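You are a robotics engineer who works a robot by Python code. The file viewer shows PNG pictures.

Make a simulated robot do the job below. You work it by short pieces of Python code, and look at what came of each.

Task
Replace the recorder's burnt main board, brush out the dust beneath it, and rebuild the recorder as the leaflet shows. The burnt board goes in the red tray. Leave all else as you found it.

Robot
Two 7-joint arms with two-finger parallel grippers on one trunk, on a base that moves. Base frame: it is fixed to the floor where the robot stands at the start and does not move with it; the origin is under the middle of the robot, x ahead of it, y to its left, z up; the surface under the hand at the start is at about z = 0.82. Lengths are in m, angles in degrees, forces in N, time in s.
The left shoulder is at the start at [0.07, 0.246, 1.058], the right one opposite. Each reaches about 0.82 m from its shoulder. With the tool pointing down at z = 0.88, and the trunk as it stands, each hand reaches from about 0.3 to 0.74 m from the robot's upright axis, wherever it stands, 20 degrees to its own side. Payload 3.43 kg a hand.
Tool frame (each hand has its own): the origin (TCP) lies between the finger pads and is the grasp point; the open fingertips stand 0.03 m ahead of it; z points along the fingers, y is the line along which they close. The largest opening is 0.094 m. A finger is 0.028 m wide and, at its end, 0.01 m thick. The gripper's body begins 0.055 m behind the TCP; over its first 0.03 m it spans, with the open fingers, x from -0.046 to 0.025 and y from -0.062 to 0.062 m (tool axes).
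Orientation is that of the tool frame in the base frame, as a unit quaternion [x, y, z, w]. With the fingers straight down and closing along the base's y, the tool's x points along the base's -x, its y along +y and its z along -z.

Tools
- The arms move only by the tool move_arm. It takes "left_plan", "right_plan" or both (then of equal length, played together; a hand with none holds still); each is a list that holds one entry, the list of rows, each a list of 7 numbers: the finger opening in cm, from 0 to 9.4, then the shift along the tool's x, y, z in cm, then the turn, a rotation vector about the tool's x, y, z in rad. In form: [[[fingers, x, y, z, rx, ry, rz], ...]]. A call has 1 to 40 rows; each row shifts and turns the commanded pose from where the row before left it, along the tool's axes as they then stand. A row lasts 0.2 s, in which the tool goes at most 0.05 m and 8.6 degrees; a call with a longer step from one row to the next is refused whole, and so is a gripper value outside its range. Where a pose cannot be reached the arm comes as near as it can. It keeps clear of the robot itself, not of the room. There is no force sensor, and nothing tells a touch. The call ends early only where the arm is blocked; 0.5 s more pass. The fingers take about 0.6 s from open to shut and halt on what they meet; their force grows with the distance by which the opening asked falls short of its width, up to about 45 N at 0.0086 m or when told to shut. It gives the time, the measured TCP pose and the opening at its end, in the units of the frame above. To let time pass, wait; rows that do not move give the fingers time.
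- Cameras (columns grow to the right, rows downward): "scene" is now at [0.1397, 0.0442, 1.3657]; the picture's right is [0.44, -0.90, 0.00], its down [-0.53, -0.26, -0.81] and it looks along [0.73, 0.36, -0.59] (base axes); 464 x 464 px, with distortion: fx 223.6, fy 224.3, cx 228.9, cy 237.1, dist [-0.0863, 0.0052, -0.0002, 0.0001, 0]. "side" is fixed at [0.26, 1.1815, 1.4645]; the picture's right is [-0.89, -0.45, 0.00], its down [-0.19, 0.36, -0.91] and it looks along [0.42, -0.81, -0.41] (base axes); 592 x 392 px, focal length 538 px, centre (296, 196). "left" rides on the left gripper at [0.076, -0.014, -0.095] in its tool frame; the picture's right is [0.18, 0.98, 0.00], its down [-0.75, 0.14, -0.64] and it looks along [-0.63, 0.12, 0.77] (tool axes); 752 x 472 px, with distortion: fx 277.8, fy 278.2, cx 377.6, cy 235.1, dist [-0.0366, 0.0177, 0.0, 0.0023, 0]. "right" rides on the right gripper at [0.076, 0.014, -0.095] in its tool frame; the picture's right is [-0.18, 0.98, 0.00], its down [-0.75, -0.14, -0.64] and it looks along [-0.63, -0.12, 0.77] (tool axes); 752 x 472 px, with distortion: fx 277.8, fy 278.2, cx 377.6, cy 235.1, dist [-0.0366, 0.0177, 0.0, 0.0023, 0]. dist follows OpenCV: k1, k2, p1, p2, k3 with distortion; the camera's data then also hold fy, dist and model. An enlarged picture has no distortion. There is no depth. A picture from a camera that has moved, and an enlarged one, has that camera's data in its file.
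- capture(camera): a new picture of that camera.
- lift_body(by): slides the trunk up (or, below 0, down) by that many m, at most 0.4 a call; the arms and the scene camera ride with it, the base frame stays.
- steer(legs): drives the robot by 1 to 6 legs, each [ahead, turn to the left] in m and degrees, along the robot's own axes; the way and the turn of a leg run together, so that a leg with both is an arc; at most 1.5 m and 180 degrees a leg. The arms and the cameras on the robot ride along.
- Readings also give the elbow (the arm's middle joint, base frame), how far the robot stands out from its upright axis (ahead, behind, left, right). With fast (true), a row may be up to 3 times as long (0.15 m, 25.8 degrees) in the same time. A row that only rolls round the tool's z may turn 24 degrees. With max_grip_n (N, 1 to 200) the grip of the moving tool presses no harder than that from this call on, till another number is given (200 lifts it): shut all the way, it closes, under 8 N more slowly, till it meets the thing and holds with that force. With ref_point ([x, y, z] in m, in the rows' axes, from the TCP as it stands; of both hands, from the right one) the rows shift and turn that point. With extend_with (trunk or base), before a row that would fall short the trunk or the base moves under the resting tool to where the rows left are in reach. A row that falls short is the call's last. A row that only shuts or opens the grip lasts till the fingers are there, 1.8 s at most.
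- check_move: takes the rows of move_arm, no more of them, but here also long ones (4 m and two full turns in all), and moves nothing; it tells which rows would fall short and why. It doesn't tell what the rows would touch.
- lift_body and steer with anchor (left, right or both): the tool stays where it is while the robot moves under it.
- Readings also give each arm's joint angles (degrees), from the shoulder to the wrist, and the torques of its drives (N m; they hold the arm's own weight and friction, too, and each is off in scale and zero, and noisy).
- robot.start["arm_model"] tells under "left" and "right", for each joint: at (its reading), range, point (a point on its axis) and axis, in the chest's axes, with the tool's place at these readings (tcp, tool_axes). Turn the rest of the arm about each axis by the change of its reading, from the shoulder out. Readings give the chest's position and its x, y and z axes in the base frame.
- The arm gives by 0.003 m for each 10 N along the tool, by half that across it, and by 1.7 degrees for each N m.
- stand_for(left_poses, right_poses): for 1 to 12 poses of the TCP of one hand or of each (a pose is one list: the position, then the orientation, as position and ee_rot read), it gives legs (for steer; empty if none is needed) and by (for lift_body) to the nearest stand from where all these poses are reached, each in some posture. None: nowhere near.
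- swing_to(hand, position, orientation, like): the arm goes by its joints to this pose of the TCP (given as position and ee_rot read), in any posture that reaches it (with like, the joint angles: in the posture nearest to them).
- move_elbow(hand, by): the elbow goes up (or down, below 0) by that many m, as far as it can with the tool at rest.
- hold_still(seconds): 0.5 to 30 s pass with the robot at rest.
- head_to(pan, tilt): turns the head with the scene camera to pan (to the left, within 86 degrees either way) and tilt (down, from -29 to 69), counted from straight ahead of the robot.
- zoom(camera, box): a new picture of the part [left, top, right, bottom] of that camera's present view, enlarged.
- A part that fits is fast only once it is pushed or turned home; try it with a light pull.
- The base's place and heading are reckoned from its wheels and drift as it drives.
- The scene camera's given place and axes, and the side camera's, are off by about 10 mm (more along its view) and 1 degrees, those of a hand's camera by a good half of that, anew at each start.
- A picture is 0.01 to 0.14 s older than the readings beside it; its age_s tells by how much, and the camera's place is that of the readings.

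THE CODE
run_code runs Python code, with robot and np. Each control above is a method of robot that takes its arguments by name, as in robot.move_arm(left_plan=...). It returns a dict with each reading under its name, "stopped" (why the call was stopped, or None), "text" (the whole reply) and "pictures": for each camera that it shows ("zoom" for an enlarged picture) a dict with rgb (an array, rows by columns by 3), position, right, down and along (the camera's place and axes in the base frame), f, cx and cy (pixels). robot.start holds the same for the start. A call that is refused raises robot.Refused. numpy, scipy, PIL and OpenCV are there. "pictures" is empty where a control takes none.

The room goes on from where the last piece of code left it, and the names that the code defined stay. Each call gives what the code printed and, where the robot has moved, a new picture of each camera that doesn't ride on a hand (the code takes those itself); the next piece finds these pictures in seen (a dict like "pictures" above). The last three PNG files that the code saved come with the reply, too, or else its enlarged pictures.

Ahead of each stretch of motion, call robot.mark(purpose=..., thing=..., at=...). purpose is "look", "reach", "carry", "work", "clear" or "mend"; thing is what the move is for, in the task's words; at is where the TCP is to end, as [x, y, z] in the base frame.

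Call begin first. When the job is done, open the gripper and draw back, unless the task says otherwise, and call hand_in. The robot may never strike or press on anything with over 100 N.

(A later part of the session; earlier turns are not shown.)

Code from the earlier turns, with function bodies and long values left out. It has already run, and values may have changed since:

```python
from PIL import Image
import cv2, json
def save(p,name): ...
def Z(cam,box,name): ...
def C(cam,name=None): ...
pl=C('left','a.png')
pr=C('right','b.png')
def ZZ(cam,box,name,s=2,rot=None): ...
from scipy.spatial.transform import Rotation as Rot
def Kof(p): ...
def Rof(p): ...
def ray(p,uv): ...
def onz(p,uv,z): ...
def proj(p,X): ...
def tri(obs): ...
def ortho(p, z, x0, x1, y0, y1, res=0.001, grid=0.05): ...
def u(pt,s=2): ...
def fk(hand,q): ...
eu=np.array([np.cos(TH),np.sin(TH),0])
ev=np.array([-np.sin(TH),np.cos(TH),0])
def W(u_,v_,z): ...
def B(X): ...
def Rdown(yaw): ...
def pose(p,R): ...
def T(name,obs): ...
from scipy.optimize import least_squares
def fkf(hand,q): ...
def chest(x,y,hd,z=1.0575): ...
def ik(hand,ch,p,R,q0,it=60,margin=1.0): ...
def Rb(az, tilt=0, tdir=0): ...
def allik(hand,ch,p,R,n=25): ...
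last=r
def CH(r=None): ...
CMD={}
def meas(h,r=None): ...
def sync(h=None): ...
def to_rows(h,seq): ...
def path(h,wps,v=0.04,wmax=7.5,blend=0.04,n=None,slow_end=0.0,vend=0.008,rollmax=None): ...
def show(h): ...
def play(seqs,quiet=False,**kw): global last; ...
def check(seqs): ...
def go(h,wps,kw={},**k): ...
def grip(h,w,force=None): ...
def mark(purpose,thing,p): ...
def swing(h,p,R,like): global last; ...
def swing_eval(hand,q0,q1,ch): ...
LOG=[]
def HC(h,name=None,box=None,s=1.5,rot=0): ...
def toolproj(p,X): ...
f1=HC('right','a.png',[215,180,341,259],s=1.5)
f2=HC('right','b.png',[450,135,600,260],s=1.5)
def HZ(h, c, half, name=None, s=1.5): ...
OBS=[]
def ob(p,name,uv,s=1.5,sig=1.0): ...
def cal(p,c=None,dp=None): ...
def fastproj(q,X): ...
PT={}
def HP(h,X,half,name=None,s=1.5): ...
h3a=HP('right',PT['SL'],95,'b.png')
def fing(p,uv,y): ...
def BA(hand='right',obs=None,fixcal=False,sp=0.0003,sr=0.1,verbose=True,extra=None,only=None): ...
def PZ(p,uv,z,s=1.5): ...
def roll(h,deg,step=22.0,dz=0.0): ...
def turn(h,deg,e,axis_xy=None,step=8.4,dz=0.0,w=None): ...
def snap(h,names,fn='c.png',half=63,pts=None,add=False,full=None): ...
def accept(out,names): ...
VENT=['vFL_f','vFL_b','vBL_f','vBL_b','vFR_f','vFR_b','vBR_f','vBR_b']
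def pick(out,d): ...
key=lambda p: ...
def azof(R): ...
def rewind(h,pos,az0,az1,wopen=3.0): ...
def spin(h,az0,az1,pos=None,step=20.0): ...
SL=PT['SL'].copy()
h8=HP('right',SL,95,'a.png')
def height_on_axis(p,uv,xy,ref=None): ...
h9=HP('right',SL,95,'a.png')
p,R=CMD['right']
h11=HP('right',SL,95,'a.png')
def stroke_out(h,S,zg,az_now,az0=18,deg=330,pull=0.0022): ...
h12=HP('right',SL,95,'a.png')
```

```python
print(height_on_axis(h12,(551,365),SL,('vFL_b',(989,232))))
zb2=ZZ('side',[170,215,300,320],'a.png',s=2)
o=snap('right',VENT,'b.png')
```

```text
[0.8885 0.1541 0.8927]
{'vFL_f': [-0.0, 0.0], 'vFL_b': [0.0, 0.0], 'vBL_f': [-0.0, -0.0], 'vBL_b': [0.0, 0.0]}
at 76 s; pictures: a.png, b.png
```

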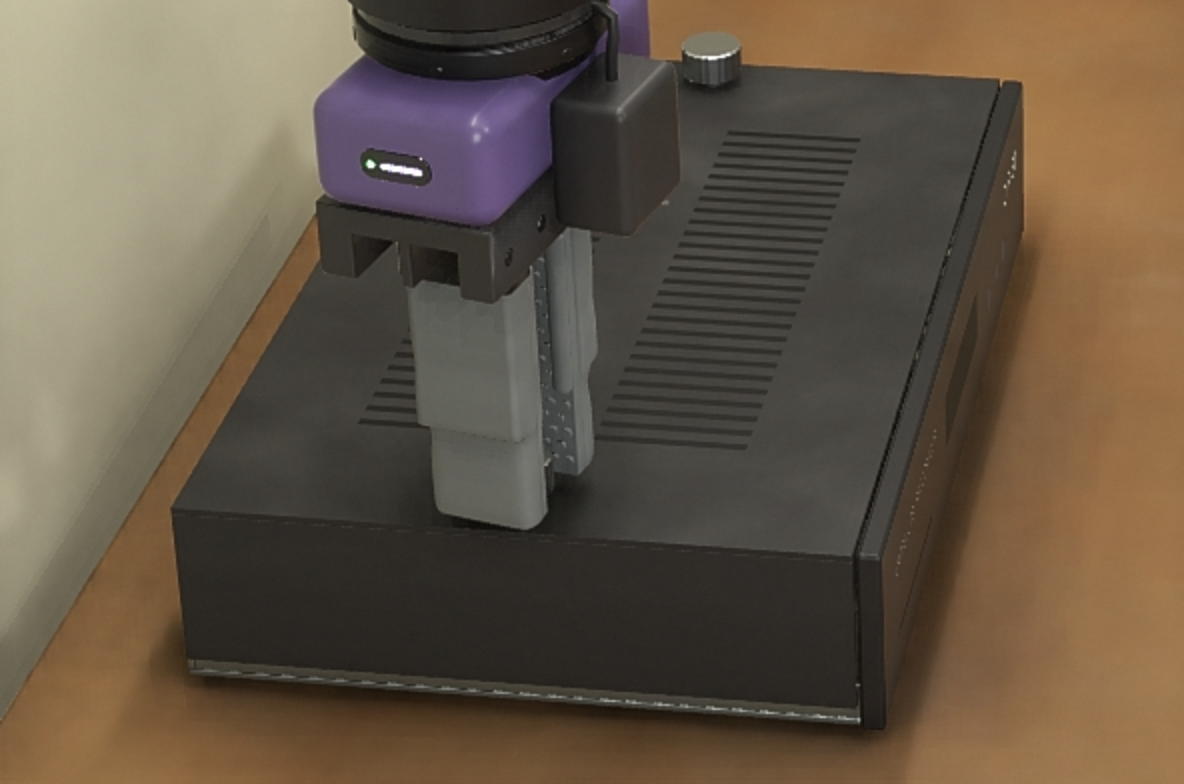

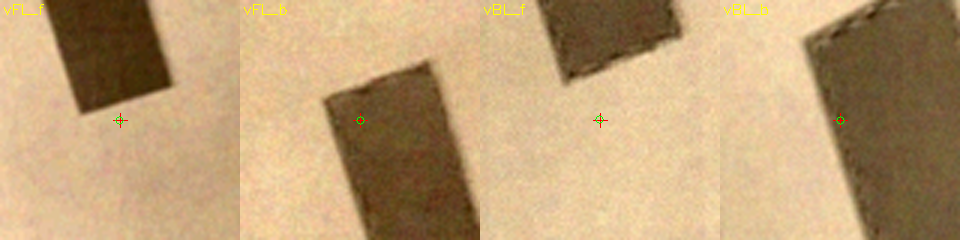

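```python
def fit2d(obsl,pts=None):
    """rigid planar move (recorder now vs stored points) from rays on the points' own heights"""
    A=np.array([(pts or PT)[n] for p,n,uv in obsl]); Bq=np.array([onz(cal(p),uv,(pts or PT)[n][2]) for p,n,uv in obsl])
    a=A[:,:2]-A[:,:2].mean(0); b=Bq[:,:2]-Bq[:,:2].mean(0)
    th=np.arctan2((a[:,0]*b[:,1]-a[:,1]*b[:,0]).sum(),(a*b).sum()); Rz=Rot.from_euler('z',th).as_matrix()
    t=Bq.mean(0)-Rz@A.mean(0); t[2]=0
    print('fit yaw',np.degrees(th).round(2),'res mm',(np.linalg.norm(A@Rz.T+t-Bq,axis=1)*1000).round(2))
    return lambda X: np.array(X)@Rz.T+t
def picks(out,d): return [(out[n][0],n,out[n][2]+(np.array(xy)%240-119.5)/3) for n,xy in d.items()]
Tm=fit2d(picks(o,{'vFL_f':(80,114),'vFL_b':(324,98),'vBL_f':(565,85),'vBL_b':(803,37)}))
S=Tm(SL); print(B(S),B(Tm(PT['SR'])),height_on_axis(h12,(551,365),S))
stroke_out('right',S+0.0003*eu,0.9140,348,pull=0.0015)
h13=HP('right',S,95,'a.png'); o=snap('right',VENT,'b.png')
```

```text
fit yaw -0.49 res mm [0.37 0.09 0.05 0.41]
[0.8899 0.1546 0.8906] [ 0.8916 -0.0982  0.8893] [0.8899 0.1546 0.8934]
right at [0.8916 0.1556 0.9154] err mm [2.2 1.  1.4] deg [-0.12 -0.11 -0.38] w 0.0176 q [123.0, 23.1, -79.3, 83.6, 80.3, -85.5, 155.9] elb [0.6 0.3 1.2] tq [9.33, -7.7, -4.4, -5.07, 0.03, -0.13, 0.16] cz 1.0586
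right at [0.8918 0.1557 0.9157] err mm [1.6 1.  0.2] deg [-0.14 -0.08 -0.62] w 0.0171 q [155.7, 33.0, -63.8, 83.4, 28.4, -67.6, -155.6] elb [0.6  0.19 1.26] tq [7.01, -12.4, 1.02, -6.05, 0.14, 0.14, 0.14] cz 1.0561
{'vFL_f': [0.0, -0.0], 'vFL_b': [5.8, 3.1], 'vBL_f': [-4.9, 3.5], 'vBL_b': [0.0, 0.0]}
at 89 s; pictures: scene, side, a.png, b.png
```

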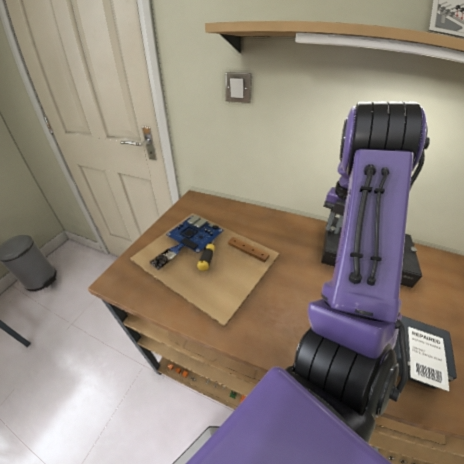

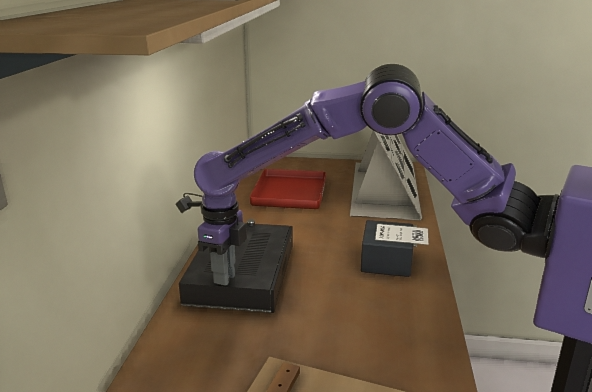

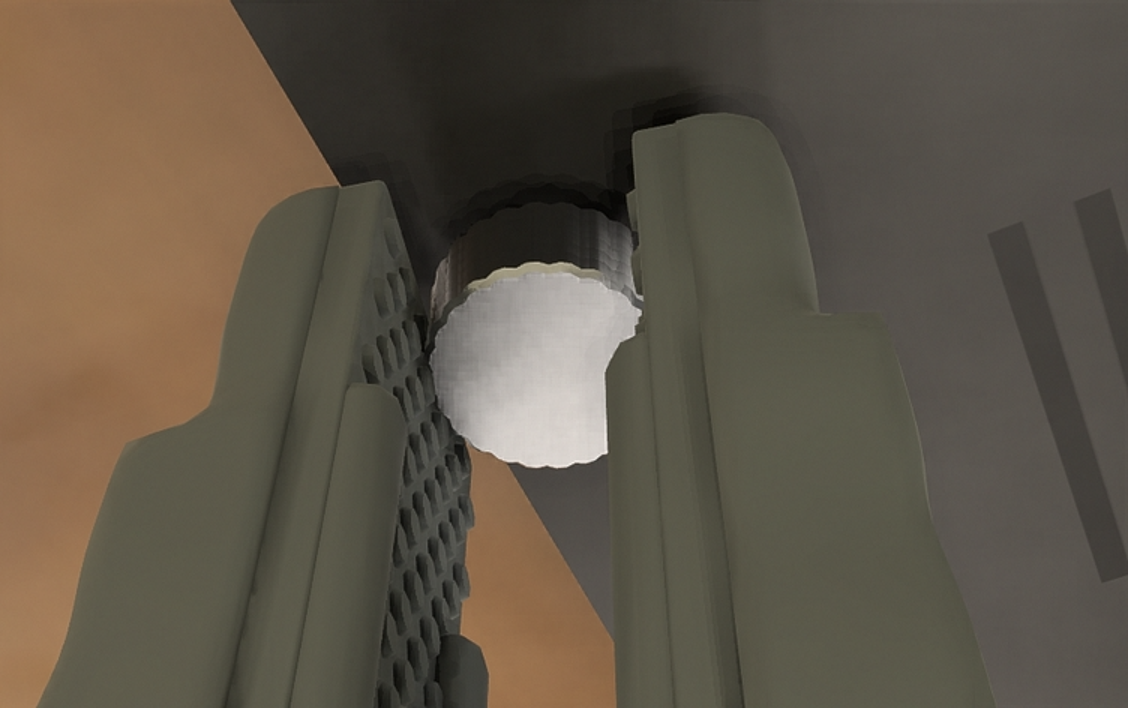

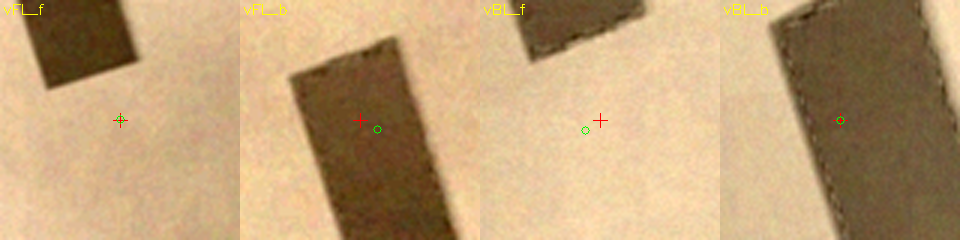

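```python
Tm=fit2d(picks(o,{'vFL_f':(47,90),'vFL_b':(289,75),'vBL_f':(530,63),'vBL_b':(769,22)}))
S=Tm(SL); print(B(S),B(Tm(PT['SR'])),height_on_axis(h13,(551,370),S))
p,R=CMD['right']
play({'right':[(p+[0,0,0.0015],R,0),(p+[0,0,0.003],R,0)]})
h14=HP('right',S,95,'a.png')
```

```text
fit yaw -0.6 res mm [0.1  0.01 0.06 0.06]
[0.891  0.1553 0.8906] [ 0.8922 -0.0975  0.8893] [0.891  0.1554 0.8937]
right at [0.8913 0.153  0.9198] err mm [ 1.1 -1.7  1.3] deg [-0.11  0.03 -0.5 ] w 0.0171 q [156.2, 33.0, -64.1, 83.3, 28.5, -68.1, -155.4] elb [0.6  0.19 1.26] tq [6.06, -13.0, 0.04, -7.2, -0.3, 0.07, 0.27] cz 1.0561
at 91 s; pictures: scene, side, a.png
```

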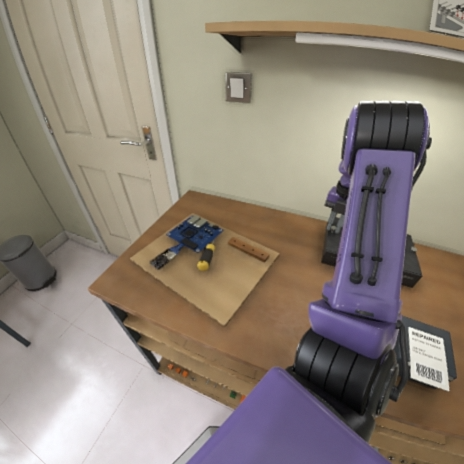

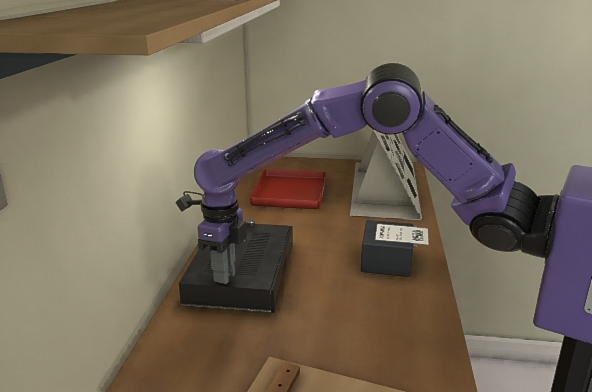

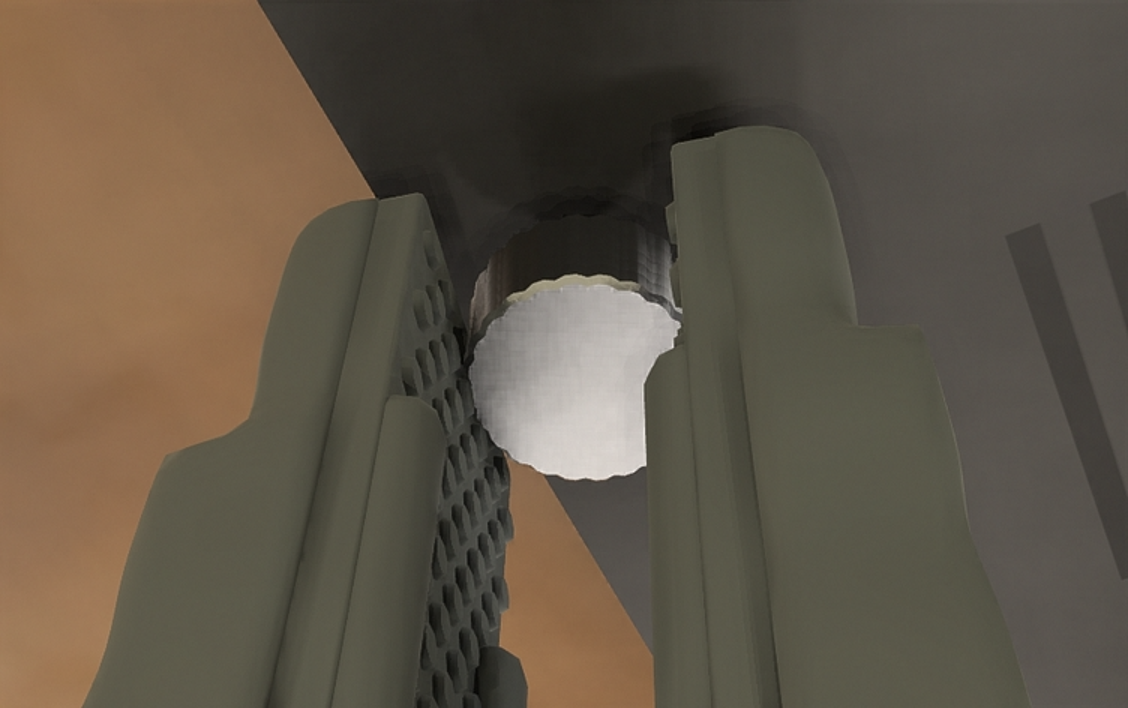

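```python
for n_ in ('H3','H4'):
    o_=[x for x in OBS if x['name']==n_][0]; PT[n_]=onz(cal(o_['p']),o_['uv'],0.8428)
print(B([PT[k] for k in ('H1','H2','H3','H4')]))
hs14=h14
p,R=CMD['right']; H1=PT['H1']
mark("carry","left thumb screw",H1+[0,0,0.035])
sq=path('right',[(p+[0,0,0.035],R,0),(H1+[0,0,0.10]+0.05*eu-0.06*ev,Rb(255),0),(H1+[0,0,0.062],Rb(190),0)],wmax=8.3,blend=0.02,slow_end=0.01)
print(len(sq),check({'right':sq}))
play({'right':sq})
h15=HC('right','a.png'); h15z=HP('right',H1+[0,0,0.02],95,'b.png')
ZZ('side',[240,330,339,392],'c.png',s=1.5);
```

```text
[[0.7386 0.3453 0.8428]
 [0.7466 0.3793 0.8429]
 [0.7543 0.4137 0.8428]
 [0.7622 0.4477 0.8428]]
24 every row is in reach
right at [0.7409 0.3463 0.9056] err mm [2.3 1.  0.8] deg [ 0.11 -0.01 -0.75] w 0.0171 q [134.6, -11.3, -57.1, 111.6, 70.7, -70.0, 0.4] elb [0.45 0.37 1.25] tq [11.73, -3.11, -4.89, -4.28, -0.2, 0.14, 0.21] cz 1.0562
at 96 s; pictures: scene, side, a.png, b.png, c.png
```

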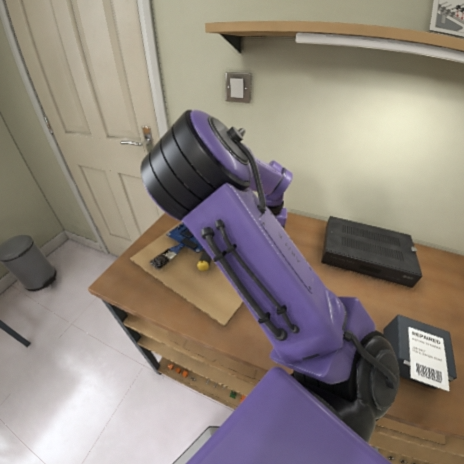

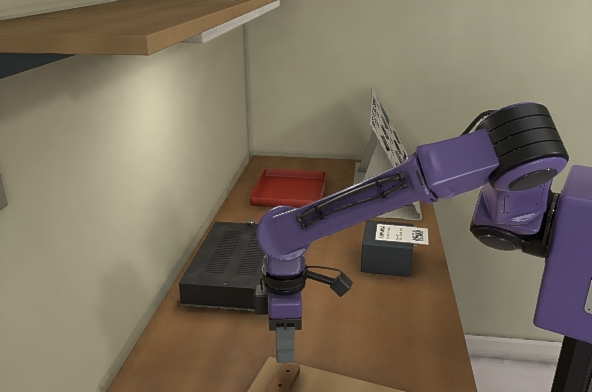

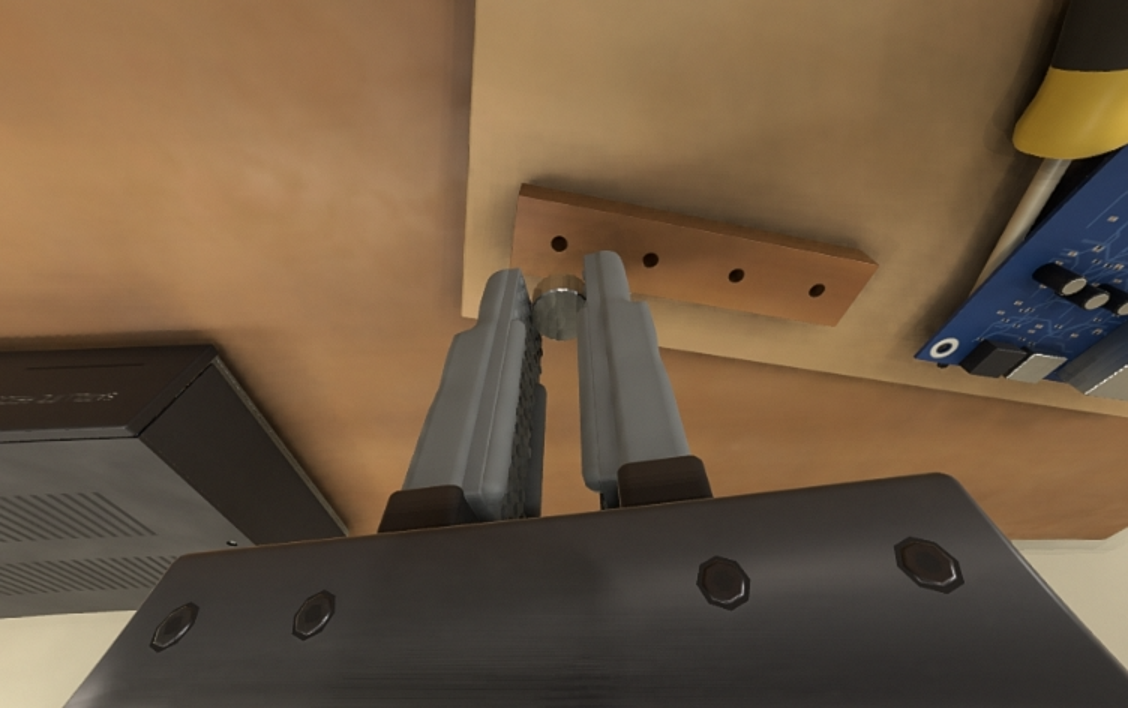

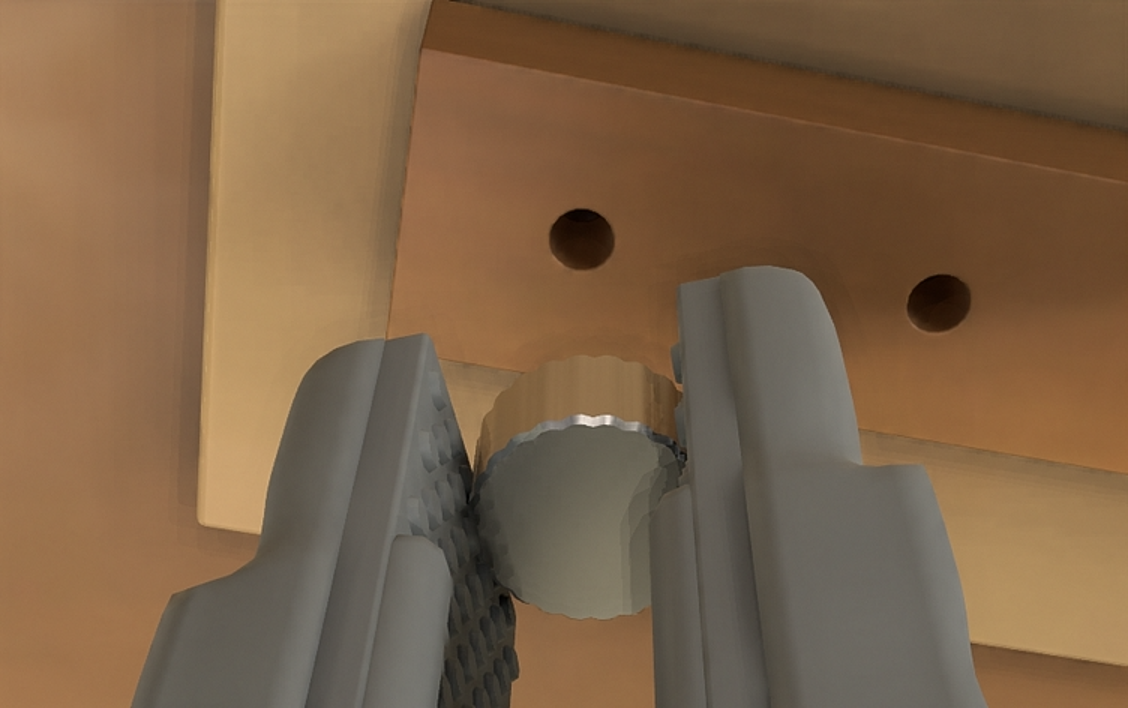

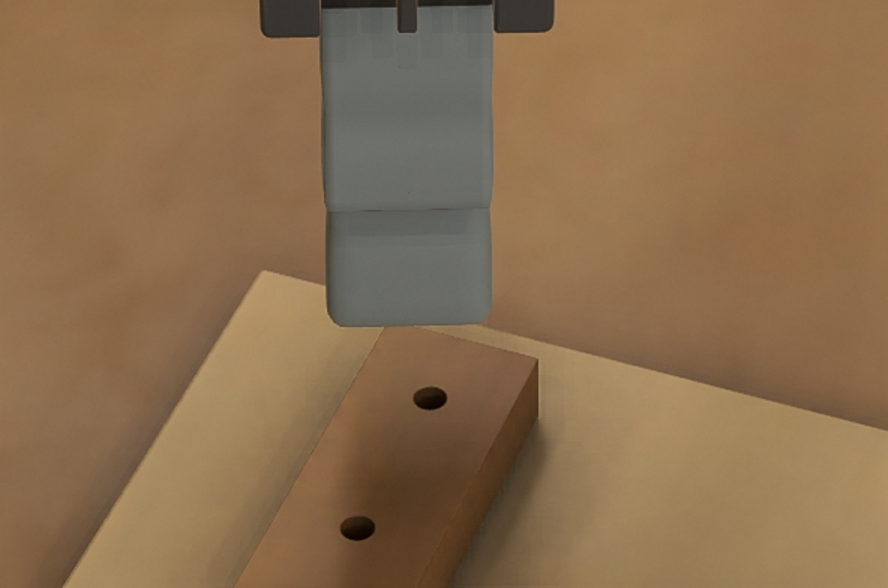

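```python
print(last['robot x, y, heading'],last['chest position'],last['chest axes'])
def blob(p,c,r=30,dark=True,dbg=None):
    g=cv2.GaussianBlur(p['rgb'].astype(np.float32).mean(2),(0,0),1.0)
    x0,y0=int(max(0,c[0]-2.2*r)),int(max(0,c[1]-2.2*r)); t=g[y0:int(c[1]+2.2*r),x0:int(c[0]+2.2*r)]
    if not dark: t=255-t
    bg=np.median(t); lo=np.percentile(t,1); m=(t<lo+0.68*(bg-lo)).astype(np.uint8)
    cs,_=cv2.findContours(m,cv2.RETR_EXTERNAL,cv2.CHAIN_APPROX_NONE); cs=[k for k in cs if len(k)>25]
    k=min(cs,key=lambda k:np.linalg.norm(k.reshape(-1,2).mean(0)+[x0,y0]-c))
    (ex,ey),(a,b),an=cv2.fitEllipse(k)
    if dbg is not None:
        im=np.ascontiguousarray(p['rgb'][y0:y0+t.shape[0],x0:x0+t.shape[1]]); s=240/max(t.shape); im=cv2.resize(im,None,fx=s,fy=s)
        cv2.ellipse(im,(((ex+.5)*s-.5,(ey+.5)*s-.5),(a*s,b*s),an),(0,255,0),1); T_=np.zeros((240,240,3),np.uint8); T_[:im.shape[0],:im.shape[1]]=im[:240,:240]; dbg.append(T_)
    return np.array([ex+x0,ey+y0]),(a,b)
def montage(tiles,fn):
    tiles=list(tiles)
    while len(tiles)%4: tiles.append(np.zeros((240,240,3),np.uint8))
    Image.fromarray(np.vstack([np.hstack(tiles[i:i+4]) for i in range(0,len(tiles),4)])).save(fn)
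def holes(h,names,fn='c.png',r=32,pts=None):
    full=HC(h); out=[]; dbg=[]
    for n in names:
        X=(pts or PT)[n]; p=HZ(h,fastproj(cal(full),X)[0]*1.5,63); c=fastproj(cal(p),X)[0]
        k,ab=blob(p,c,r,dbg=dbg); out.append((p,n,k))
    if fn: montage(dbg,fn)
    return out
def localize(obsl,pts=None,sp=0.003,st=0.15,sy=0.5,sig=0.7):
    """correction of the hand's pose so that the stored points project where they are seen; returns corrected (t,R), dp"""
    pts=pts or PT
    def res(d):
        r=[(fastproj(cal(p,dp=d),pts[n])[0]-uv)/sig for p,n,uv in obsl]
        return np.concatenate(r+[d[:3]/sp,d[3:5]/np.radians(st),d[5:]/np.radians(sy)])
    s=least_squares(res,np.zeros(6),x_scale=0.001); d=s.x; t,R=obsl[0][0]['tcp']
    sd=np.sqrt(np.diag(np.linalg.inv(s.jac.T@s.jac)))
    print('loc corr mm',(B(d[:3])*1000).round(2),'+-',(sd[:3]*1000).round(2),'deg',np.degrees(B(d[3:])).round(2),'res px',np.abs(s.fun[:2*len(obsl)]*sig).max().round(1))
    return t+d[:3],cv2.Rodrigues(d[3:].copy())[0]@R,d
def toolray(p,uv):
    q=cal(p); t,R=p['tcp']; return R.T@(q['position']-t),R.T@ray(q,uv)[0]
def tool_at_z(p,uv,z):
    o,d=toolray(p,uv); return o+d*(z-o[2])/d[2]
oh=holes('right',['H1','H2','H3','H4'])
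t,R,d=localize(oh)
print(B(t))
for z in (0.0205,0.0215,0.0225): print(tool_at_z(h15z,u((594,522),1.5),z)*1000, np.linalg.norm(tool_at_z(h15z,u((597,425),1.5),z)-tool_at_z(h15z,u((592,619),1.5),z)))
print('h8 face',np.linalg.norm(PZ(h8,(568,252),0.8912)-PZ(h8,(566,447),0.8912)),np.linalg.norm(PZ(h8,(448,350),0.8912)-PZ(h8,(687,350),0.8912)))
```

```text
[0.0618, 0.2269, 87.1] [0.0585, 0.2262, 1.0562] [[0.0512, 0.9987, -0.0001], [-0.9987, 0.0512, 0.0001], [0.0001, 0.0001, 1.0]]
loc corr mm [ 1.55 -1.25  0.04] +- [0.22 0.11 0.28] deg [-0.03  0.   -0.06] res px 1.5
[0.7424 0.345  0.9056]
[ 0.2378  1.3239 20.5   ] 0.017623923139178765
[-0.4278  1.1824 21.5   ] 0.01779702912935429
[-1.0933  1.0409 22.5   ] 0.017970135119529794
h8 face 0.018091186410078015 0.018223972857667695
at 96 s; pictures: c.png
```

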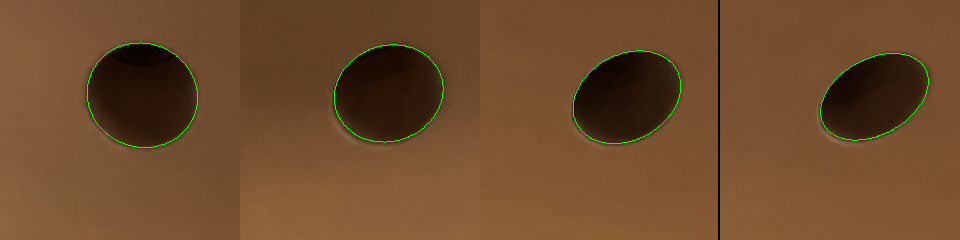

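```python
t13,R13=h13['tcp']; print(R13.T@(W(0.891,0.1554,0.8937)-t13)*1000)
print(tool_at_z(h15z,u((431,335),1.5),0.03)*1000,tool_at_z(h15z,u((680,283),1.5),0.03)*1000)
def overlay(p,pts3,fn,s=1.5,tool=False,col=(0,255,0),dp=None,crop=None):
    im=np.ascontiguousarray(cv2.resize(p['rgb'],None,fx=s,fy=s,interpolation=cv2.INTER_CUBIC)); q=cal(p,dp=dp) if 'hand' in p else p
    for poly in pts3:
        poly=np.array(poly,float).reshape(-1,3)
        if tool: poly=poly@p['tcp'][1].T+p['tcp'][0]
        uv=(fastproj(q,poly)+0.5)*s-0.5
        if len(uv)==1: cv2.drawMarker(im,tuple(int(round(x)) for x in uv[0]),col,0,12)
        else: cv2.polylines(im,[np.round(uv*16).astype(np.int32)],False,col,1,cv2.LINE_AA,4)
    if crop: im=im[crop[1]:crop[3],crop[0]:crop[2]]
    Image.fromarray(im).save(fn)
def circ(c,r,n=48):
    a=np.linspace(0,2*np.pi,n+1); return np.array(c)+r*np.c_[np.cos(a),np.sin(a),0*a]
hz=HZ('right',(560,305),63)
e=np.array([-0.0007,0.0011,0.0219])
overlay(hz,[circ(e,0.0091),circ(e+[0,0,0.0095],0.0095),e],'a.png',tool=True,s=2)
```

```text
[-0.761   0.3933 21.9995]
[13.0304 -8.6685 30.    ] [13.527  10.5092 30.    ]
at 96 s; pictures: a.png
```

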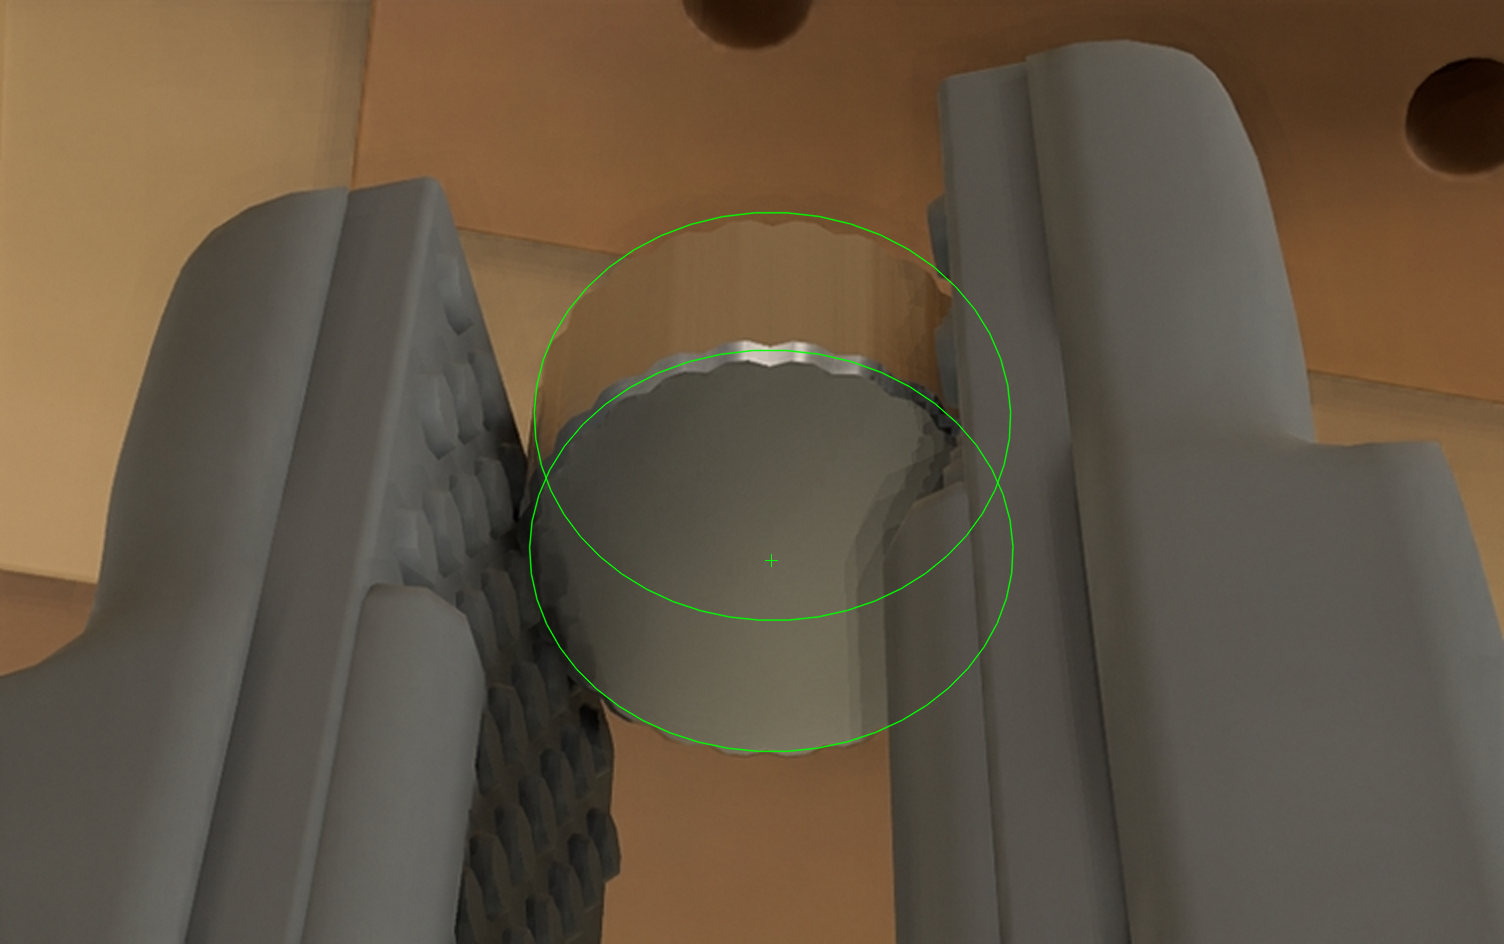

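```python
seenk=set(); M=[];MR=[]
for p in LOG:
    if p['hand']!='right' or key(p) in seenk: continue
    seenk.add(key(p)); t,R=p['tcp']; M.append(R.T@(p['position']-t)); MR.append(R.T@Rof(p))
print(np.array(M)*1000)
mr=Rot.from_matrix(np.array(MR)).mean(); print(mr.as_matrix(), np.degrees((mr.inv()*Rot.from_matrix(np.array(MR))).magnitude()).round(2))
p=robot.start['pictures']; print(p.keys())
t,R=meas('left',robot.start); print(R.T@(pl['position']-t),R.T@Rof(pl))
t,R=meas('right',robot.start); print(R.T@(pr['position']-t),R.T@Rof(pr))
```

```text
[[ 76.0164  14.5868 -94.9038]
 [ 76.9561  14.8531 -95.4989]
 [ 77.1689  14.7634 -96.2   ]
 [ 75.6213  13.7536 -94.6811]
 [ 76.2798  14.225  -96.739 ]
 [ 74.8886  15.6192 -95.2   ]
 [ 76.1021  12.2614 -95.8837]
 [ 76.9599  14.0955 -96.2714]
 [ 76.9587  13.797  -95.3091]
 [ 76.9758  13.5629 -95.3255]
 [ 77.3594  13.8964 -96.9081]
 [ 75.6789  13.5936 -96.0207]
 [ 75.8213  13.9381 -95.7296]
 [ 77.3994  14.22   -95.1823]
 [ 75.9112  14.6187 -95.6106]]
[[-0.1838 -0.7533 -0.6314]
 [ 0.983  -0.1411 -0.1178]
 [-0.0004 -0.6423  0.7664]] [0.03 0.08 0.04 0.11 0.14 0.13 0.08 0.06 0.08 0.14 0.09 0.12 0.14 0.22 0.2 ]
dict_keys(['scene', 'right', 'left', 'side'])
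[ 0.0762 -0.0138 -0.0949] [[ 0.185  -0.7537 -0.6307]
 [ 0.9827  0.1421  0.1184]
 [ 0.0004 -0.6417  0.767 ]]
[ 0.0762  0.0143 -0.0955] [[-0.1834 -0.7542 -0.6305]
 [ 0.983  -0.1394 -0.1192]
 [ 0.002  -0.6417  0.767 ]]
at 96 s; pictures: none, as the robot has not moved
```

```python
MNT={'right':(np.array([0.0763,0.0141,-0.0954]),mr.as_matrix())}
Sm=np.diag([1,-1,1.]); MNT['left']=(Sm@MNT['right'][0],Sm@MNT['right'][1]@np.diag([-1,1,1.]))
print(MNT['left'])
def tcp_from_cam(p):
    m,Rm=MNT[p['hand']]; R=Rof(p)@Rm.T; return p['position']-R@m,R
for p in LOG: p['tcp']=tcp_from_cam(p)
def HC(h,name=None,box=None,s=1.5,rot=0):
    if box is None: p=robot.capture(camera=h)['pictures'][h]
    else: p=robot.zoom(camera=h,box=[float(b) for b in box])['pictures']['zoom']
    p=dict(p); p['hand']=h; p['tcp']=tcp_from_cam(p); p['w']=last[h+'_width']
    if name:
        im=Image.fromarray(p['rgb']); im=im.resize((int(im.width*s),int(im.height*s)),Image.BICUBIC)
        if rot: im=im.rotate(rot,expand=True)
        im.save(name)
    return p
for p,n_,uv in oh: OBS.append(dict(p=p,name=n_,uv=uv,sig=0.7))
D=BA(sp=0.0006,sr=0.12,only=['SL','SR','H1','H2','H3','H4'])
print([(B(d[:3])*1000).round(1).tolist() for d in D.values()])
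print(tool_at_z(h15z,u((431,335),1.5),0.03)*1000,tool_at_z(h15z,u((680,283),1.5),0.03)*1000)
for p,uv in ((f1,(465,129)),(f2,(305,105)),(f1,(677,522)),(f2,(298,418)),(h3a,(288,347)),(h3a,(769,252))): print(tool_at_z(p,u(uv,1.5),0.03)*1000)
t,R,d=localize(oh)
e=tool_at_z(hz,u((768,563),2),0.0222); print(e*1000)
```

```text
(array([ 0.0763, -0.0141, -0.0954]), array([[ 0.1838, -0.7533, -0.6314],
       [ 0.983 ,  0.1411,  0.1178],
       [ 0.0004, -0.6423,  0.7664]]))
cal mm [-7.96  1.12 14.3 ] +- [0.57 0.42 0.3 ] deg [ 0.69 -0.49  0.73] +- [0.13 0.13 0.14]
  SL [0.8884 0.1541 0.8903] [0.3 0.3 0.8]
  H1 [0.7381 0.3456 0.8427] [0.6 0.5 0.7]
  H2 [0.746  0.3799 0.8427] [0.7 0.5 0.8]
  H3 [0.7537 0.4139 0.843 ] [0.9 0.7 1. ]
  H4 [0.7614 0.4479 0.8433] [1.  0.8 1. ]
  SR [ 0.8923 -0.0993  0.8888] [1.3 2.5 1.5]
rms 0.35 worst [('vBL_f', 1, array([-2.1, -0.8])), ('vBL_b', 1, array([1.2, 0.2])), ('H2', 1, array([ 0.8, -0.1]))]
pose corr max mm/deg 1.18 0.06
[[0.3, 0.4, -0.3], [-0.6, 0.5, 0.3], [-0.2, 0.1, -0.0], [0.1, 0.6, 0.0], [-0.2, -0.2, 0.0], [-0.2, -0.6, -0.1], [0.9, -0.8, 0.1]]
[13.5984 -9.5016 30.    ] [14.0367  9.6459 30.    ]
[ 13.7467 -48.3136  30.    ]
[14.2178 47.9269 30.    ]
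[-13.7452 -48.056   30.    ]
[-14.2978  48.1781  30.    ]
[ 13.6288 -18.4679  30.    ]
[14.039  18.3444 30.    ]
loc corr mm [ 0.98 -0.86  0.13] +- [0.22 0.12 0.28] deg [ 0.01 -0.   -0.06] res px 0.1
[-0.4509  0.0309 22.2   ]
at 96 s; pictures: none, as the robot has not moved
```

```python
eS=np.array([-0.00045,0.0,0.0222])
def over(X,R,e,z):
    p=np.array(X)-R@e; p[2]=z; return p
CMD['right']=(t,R)
Rg=Rb(190); pg=over(PT['H1'],Rg,eS,0.8895)
go('right',[(pg+[0,0,0.004],Rg,0),(pg,Rg,0)],v=0.01)
oh2=holes('right',['H2','H3','H4'])
t,R,d=localize(oh2)
print('screw axis - hole mm',(B(t+R@(eS+[0,0,0.02])-PT['H1'])*1000).round(2),B(t))
HP('right',PT['H1']+[0,0,0.02],95,'b.png');
```

```text
right at [0.7364 0.3455 0.8891] err mm [-1.3 -0.1 -0.4] deg [ 0.1  -0.12 -0.17] w 0.0171 q [132.8, -11.5, -56.3, 113.0, 72.8, -68.0, -2.4] elb [0.45 0.38 1.24] tq [11.58, -3.02, -5.15, -4.28, -0.1, 0.25, 0.11] cz 1.0583
loc corr mm [-1.21  0.45  0.52] +- [0.27 0.14 0.41] deg [ 0.01  0.   -0.01] res px 0.1
screw axis - hole mm [-0.38  0.63  4.34] [0.7373 0.3461 0.8892]
at 97 s; pictures: scene, side, c.png, b.png
```

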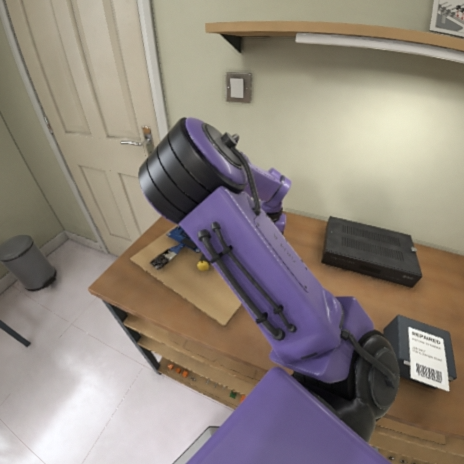

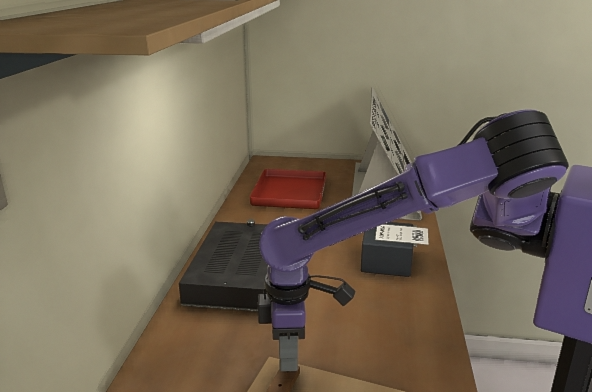

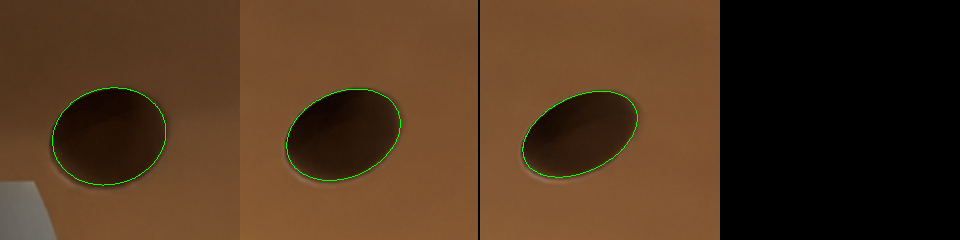

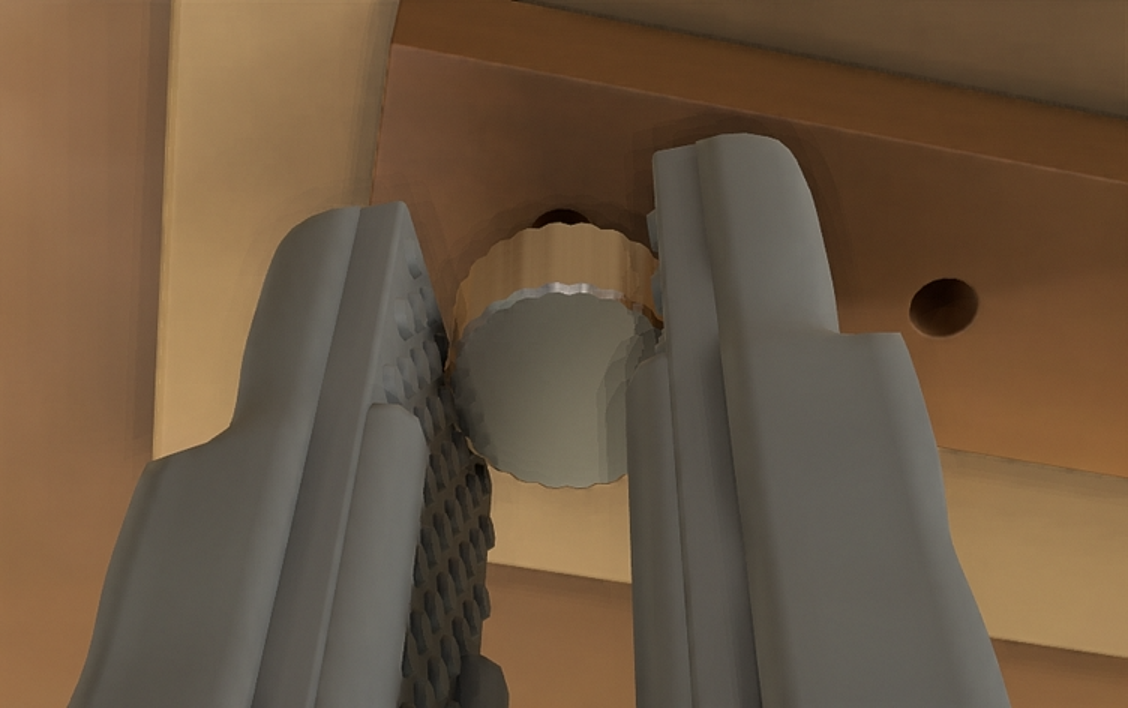

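```python
CMD['right']=(t,R)
pg=over(PT['H1'],Rg,eS,0.8785)
play({'right':[(pg+[0,0,z],Rg,0) for z in (0.009,0.007,0.005,0.003,0.0015,0)]})
oh2=holes('right',['H2','H3','H4'])
t,R,d=localize(oh2)
print('screw top - hole mm',(B(t+R@eS-PT['H1'])*1000).round(2),B(t))
HP('right',PT['H1']+[0,0,0.012],95,'b.png');
```

```text
right at [0.7378 0.3442 0.8781] err mm [ 0.2 -1.3 -0.4] deg [-0.37 -0.31  0.44] w 0.0171 q [131.7, -10.9, -55.6, 113.0, 73.0, -66.3, -3.9] elb [0.45 0.38 1.24] tq [11.82, -2.14, -5.27, -4.06, -0.22, 0.26, 0.11] cz 1.0584
loc corr mm [ 0.04  1.09 -0.25] +- [0.27 0.15 0.4 ] deg [-0.01  0.   -0.09] res px 0.1
screw top - hole mm [ 0.29 -1.19 14.08] [0.7379 0.3445 0.879 ]
at 98 s; pictures: scene, side, c.png, b.png
```

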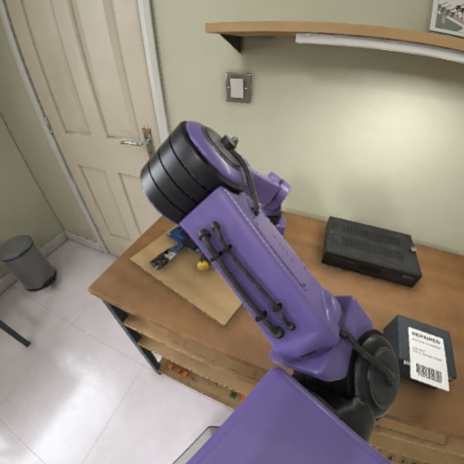

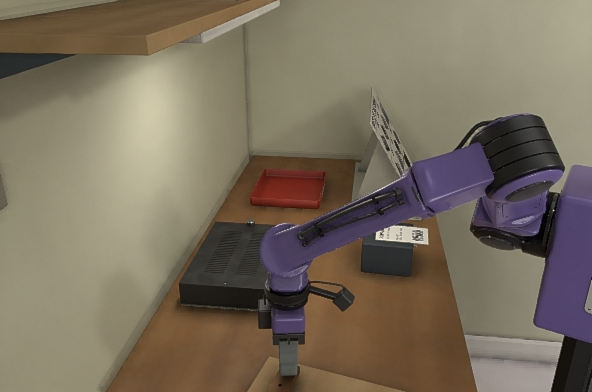

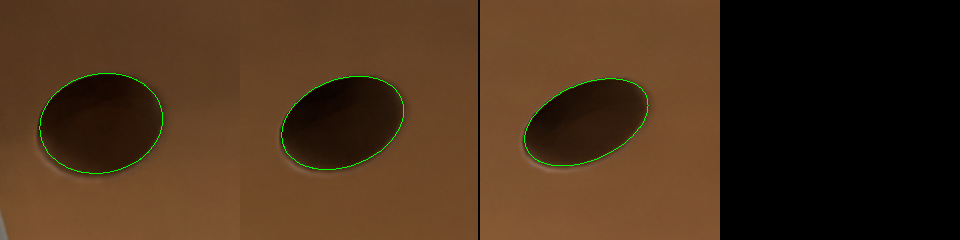

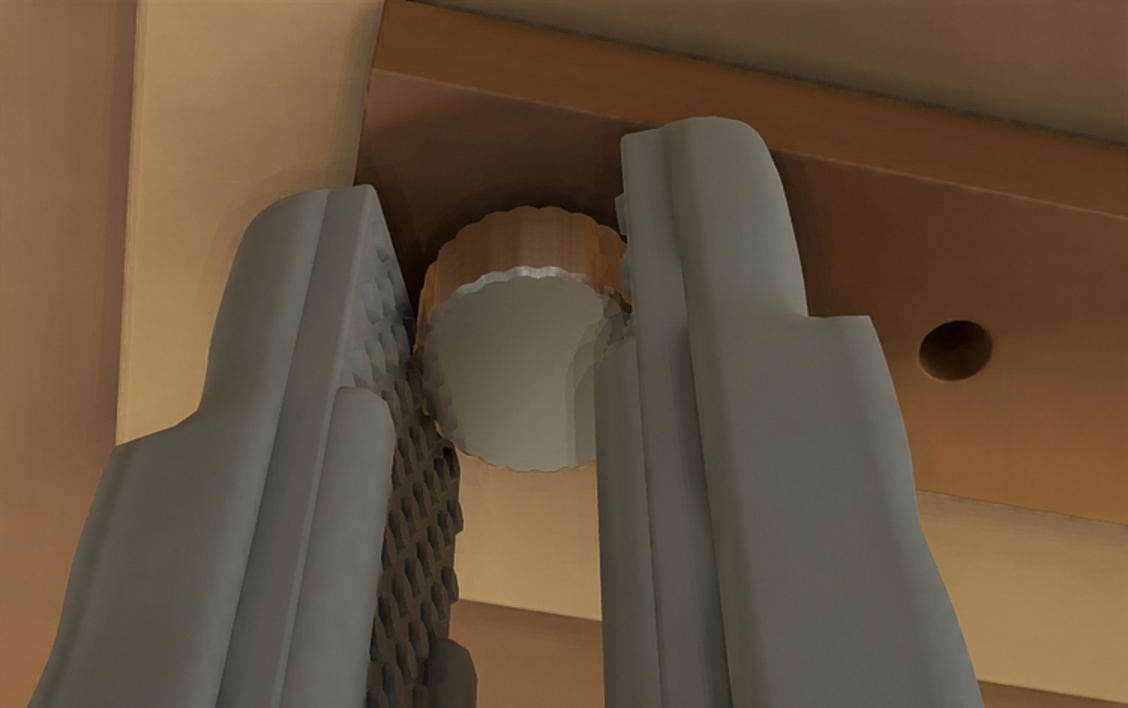

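```python
CMD['right']=(t,R)
p1=t+0.0006*ev+[0,0,-0.0014]
play({'right':[(p1,R,0),(p1,R,3.0)]},quiet=True)
hq=HP('right',PT['H1']+[0,0,0.012],95,'a.png')
print(height_on_axis(hq,(564,354),PT['H1']))
```

```text
[0.7381 0.3454 0.8545]
at 99 s; pictures: scene, side, a.png
```

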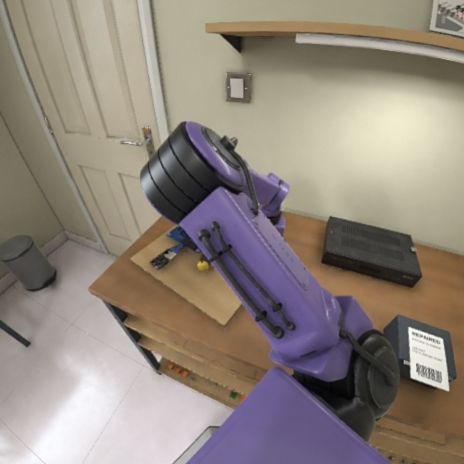

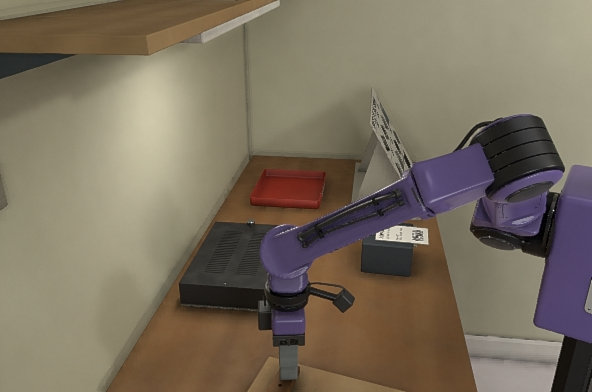

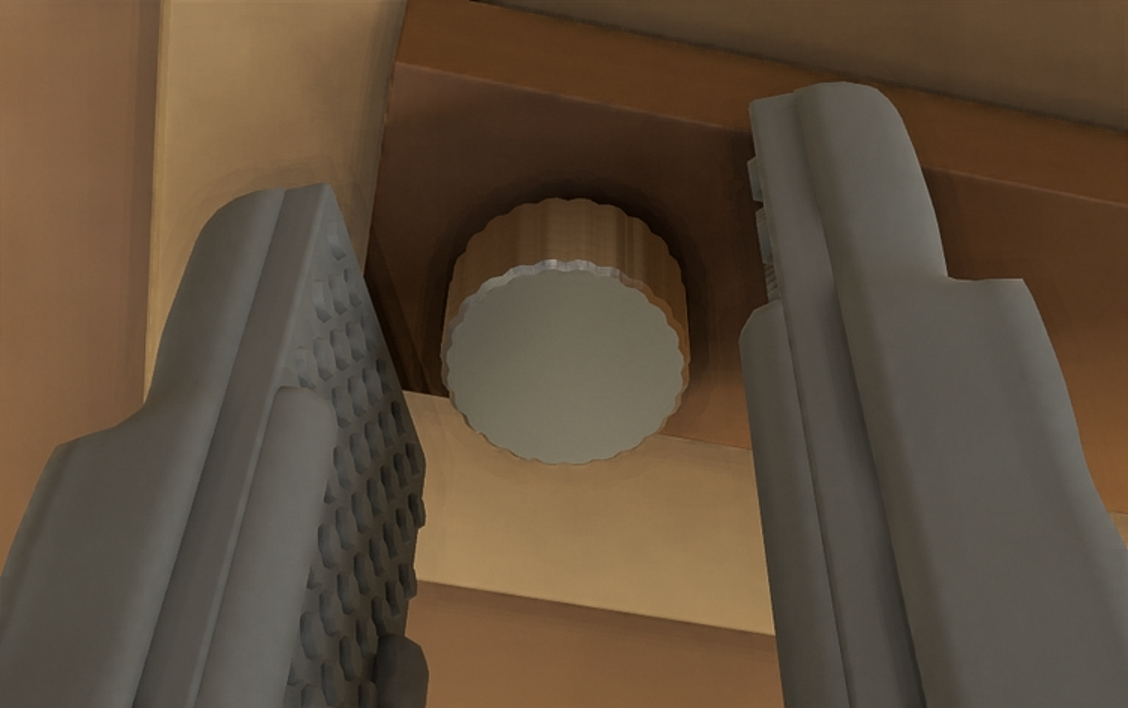

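```python
SR=W(0.8922,-0.0978,0.8903)
mark("reach","right thumb screw",SR+[0,0,0.021])
p,R=CMD['right']
sq=path('right',[(p+[0,0,0.075],Rb(178),3.2),(W(0.86,0.10,0.97),Rb(100),3.2),(SR+[0,0,0.075],Rb(15),3.2),(SR+[0,0,0.046],Rb(5),3.2)],wmax=8.4,blend=0.03)
print(len(sq),check({'right':sq}))
play({'right':sq})
h16=HP('right',SR,95,'a.png'); o=snap('right',VENT,'b.png',pts={k:Tm(PT[k]) for k in VENT})
```

```text
26 every row is in reach
right at [ 0.8922 -0.0982  0.9342] err mm [ 0.  -0.4 -2.1] deg [ 0.05  0.34 -0.01] w 0.0317 q [142.3, 55.5, -103.3, 59.8, 77.4, -93.9, 155.4] elb [0.65 0.13 1.18] tq [1.01, -14.58, -4.64, -5.15, -0.26, 0.06, 0.18] cz 1.0584
{'vFL_f': [4.8, -1.8], 'vFL_b': [4.0, -1.3], 'vFR_f': [0.0, -0.0], 'vFR_b': [2.2, 1.8], 'vBR_f': [-0.0, -0.0], 'vBR_b': [-0.0, -0.0]}
at 105 s; pictures: scene, side, a.png, b.png
```

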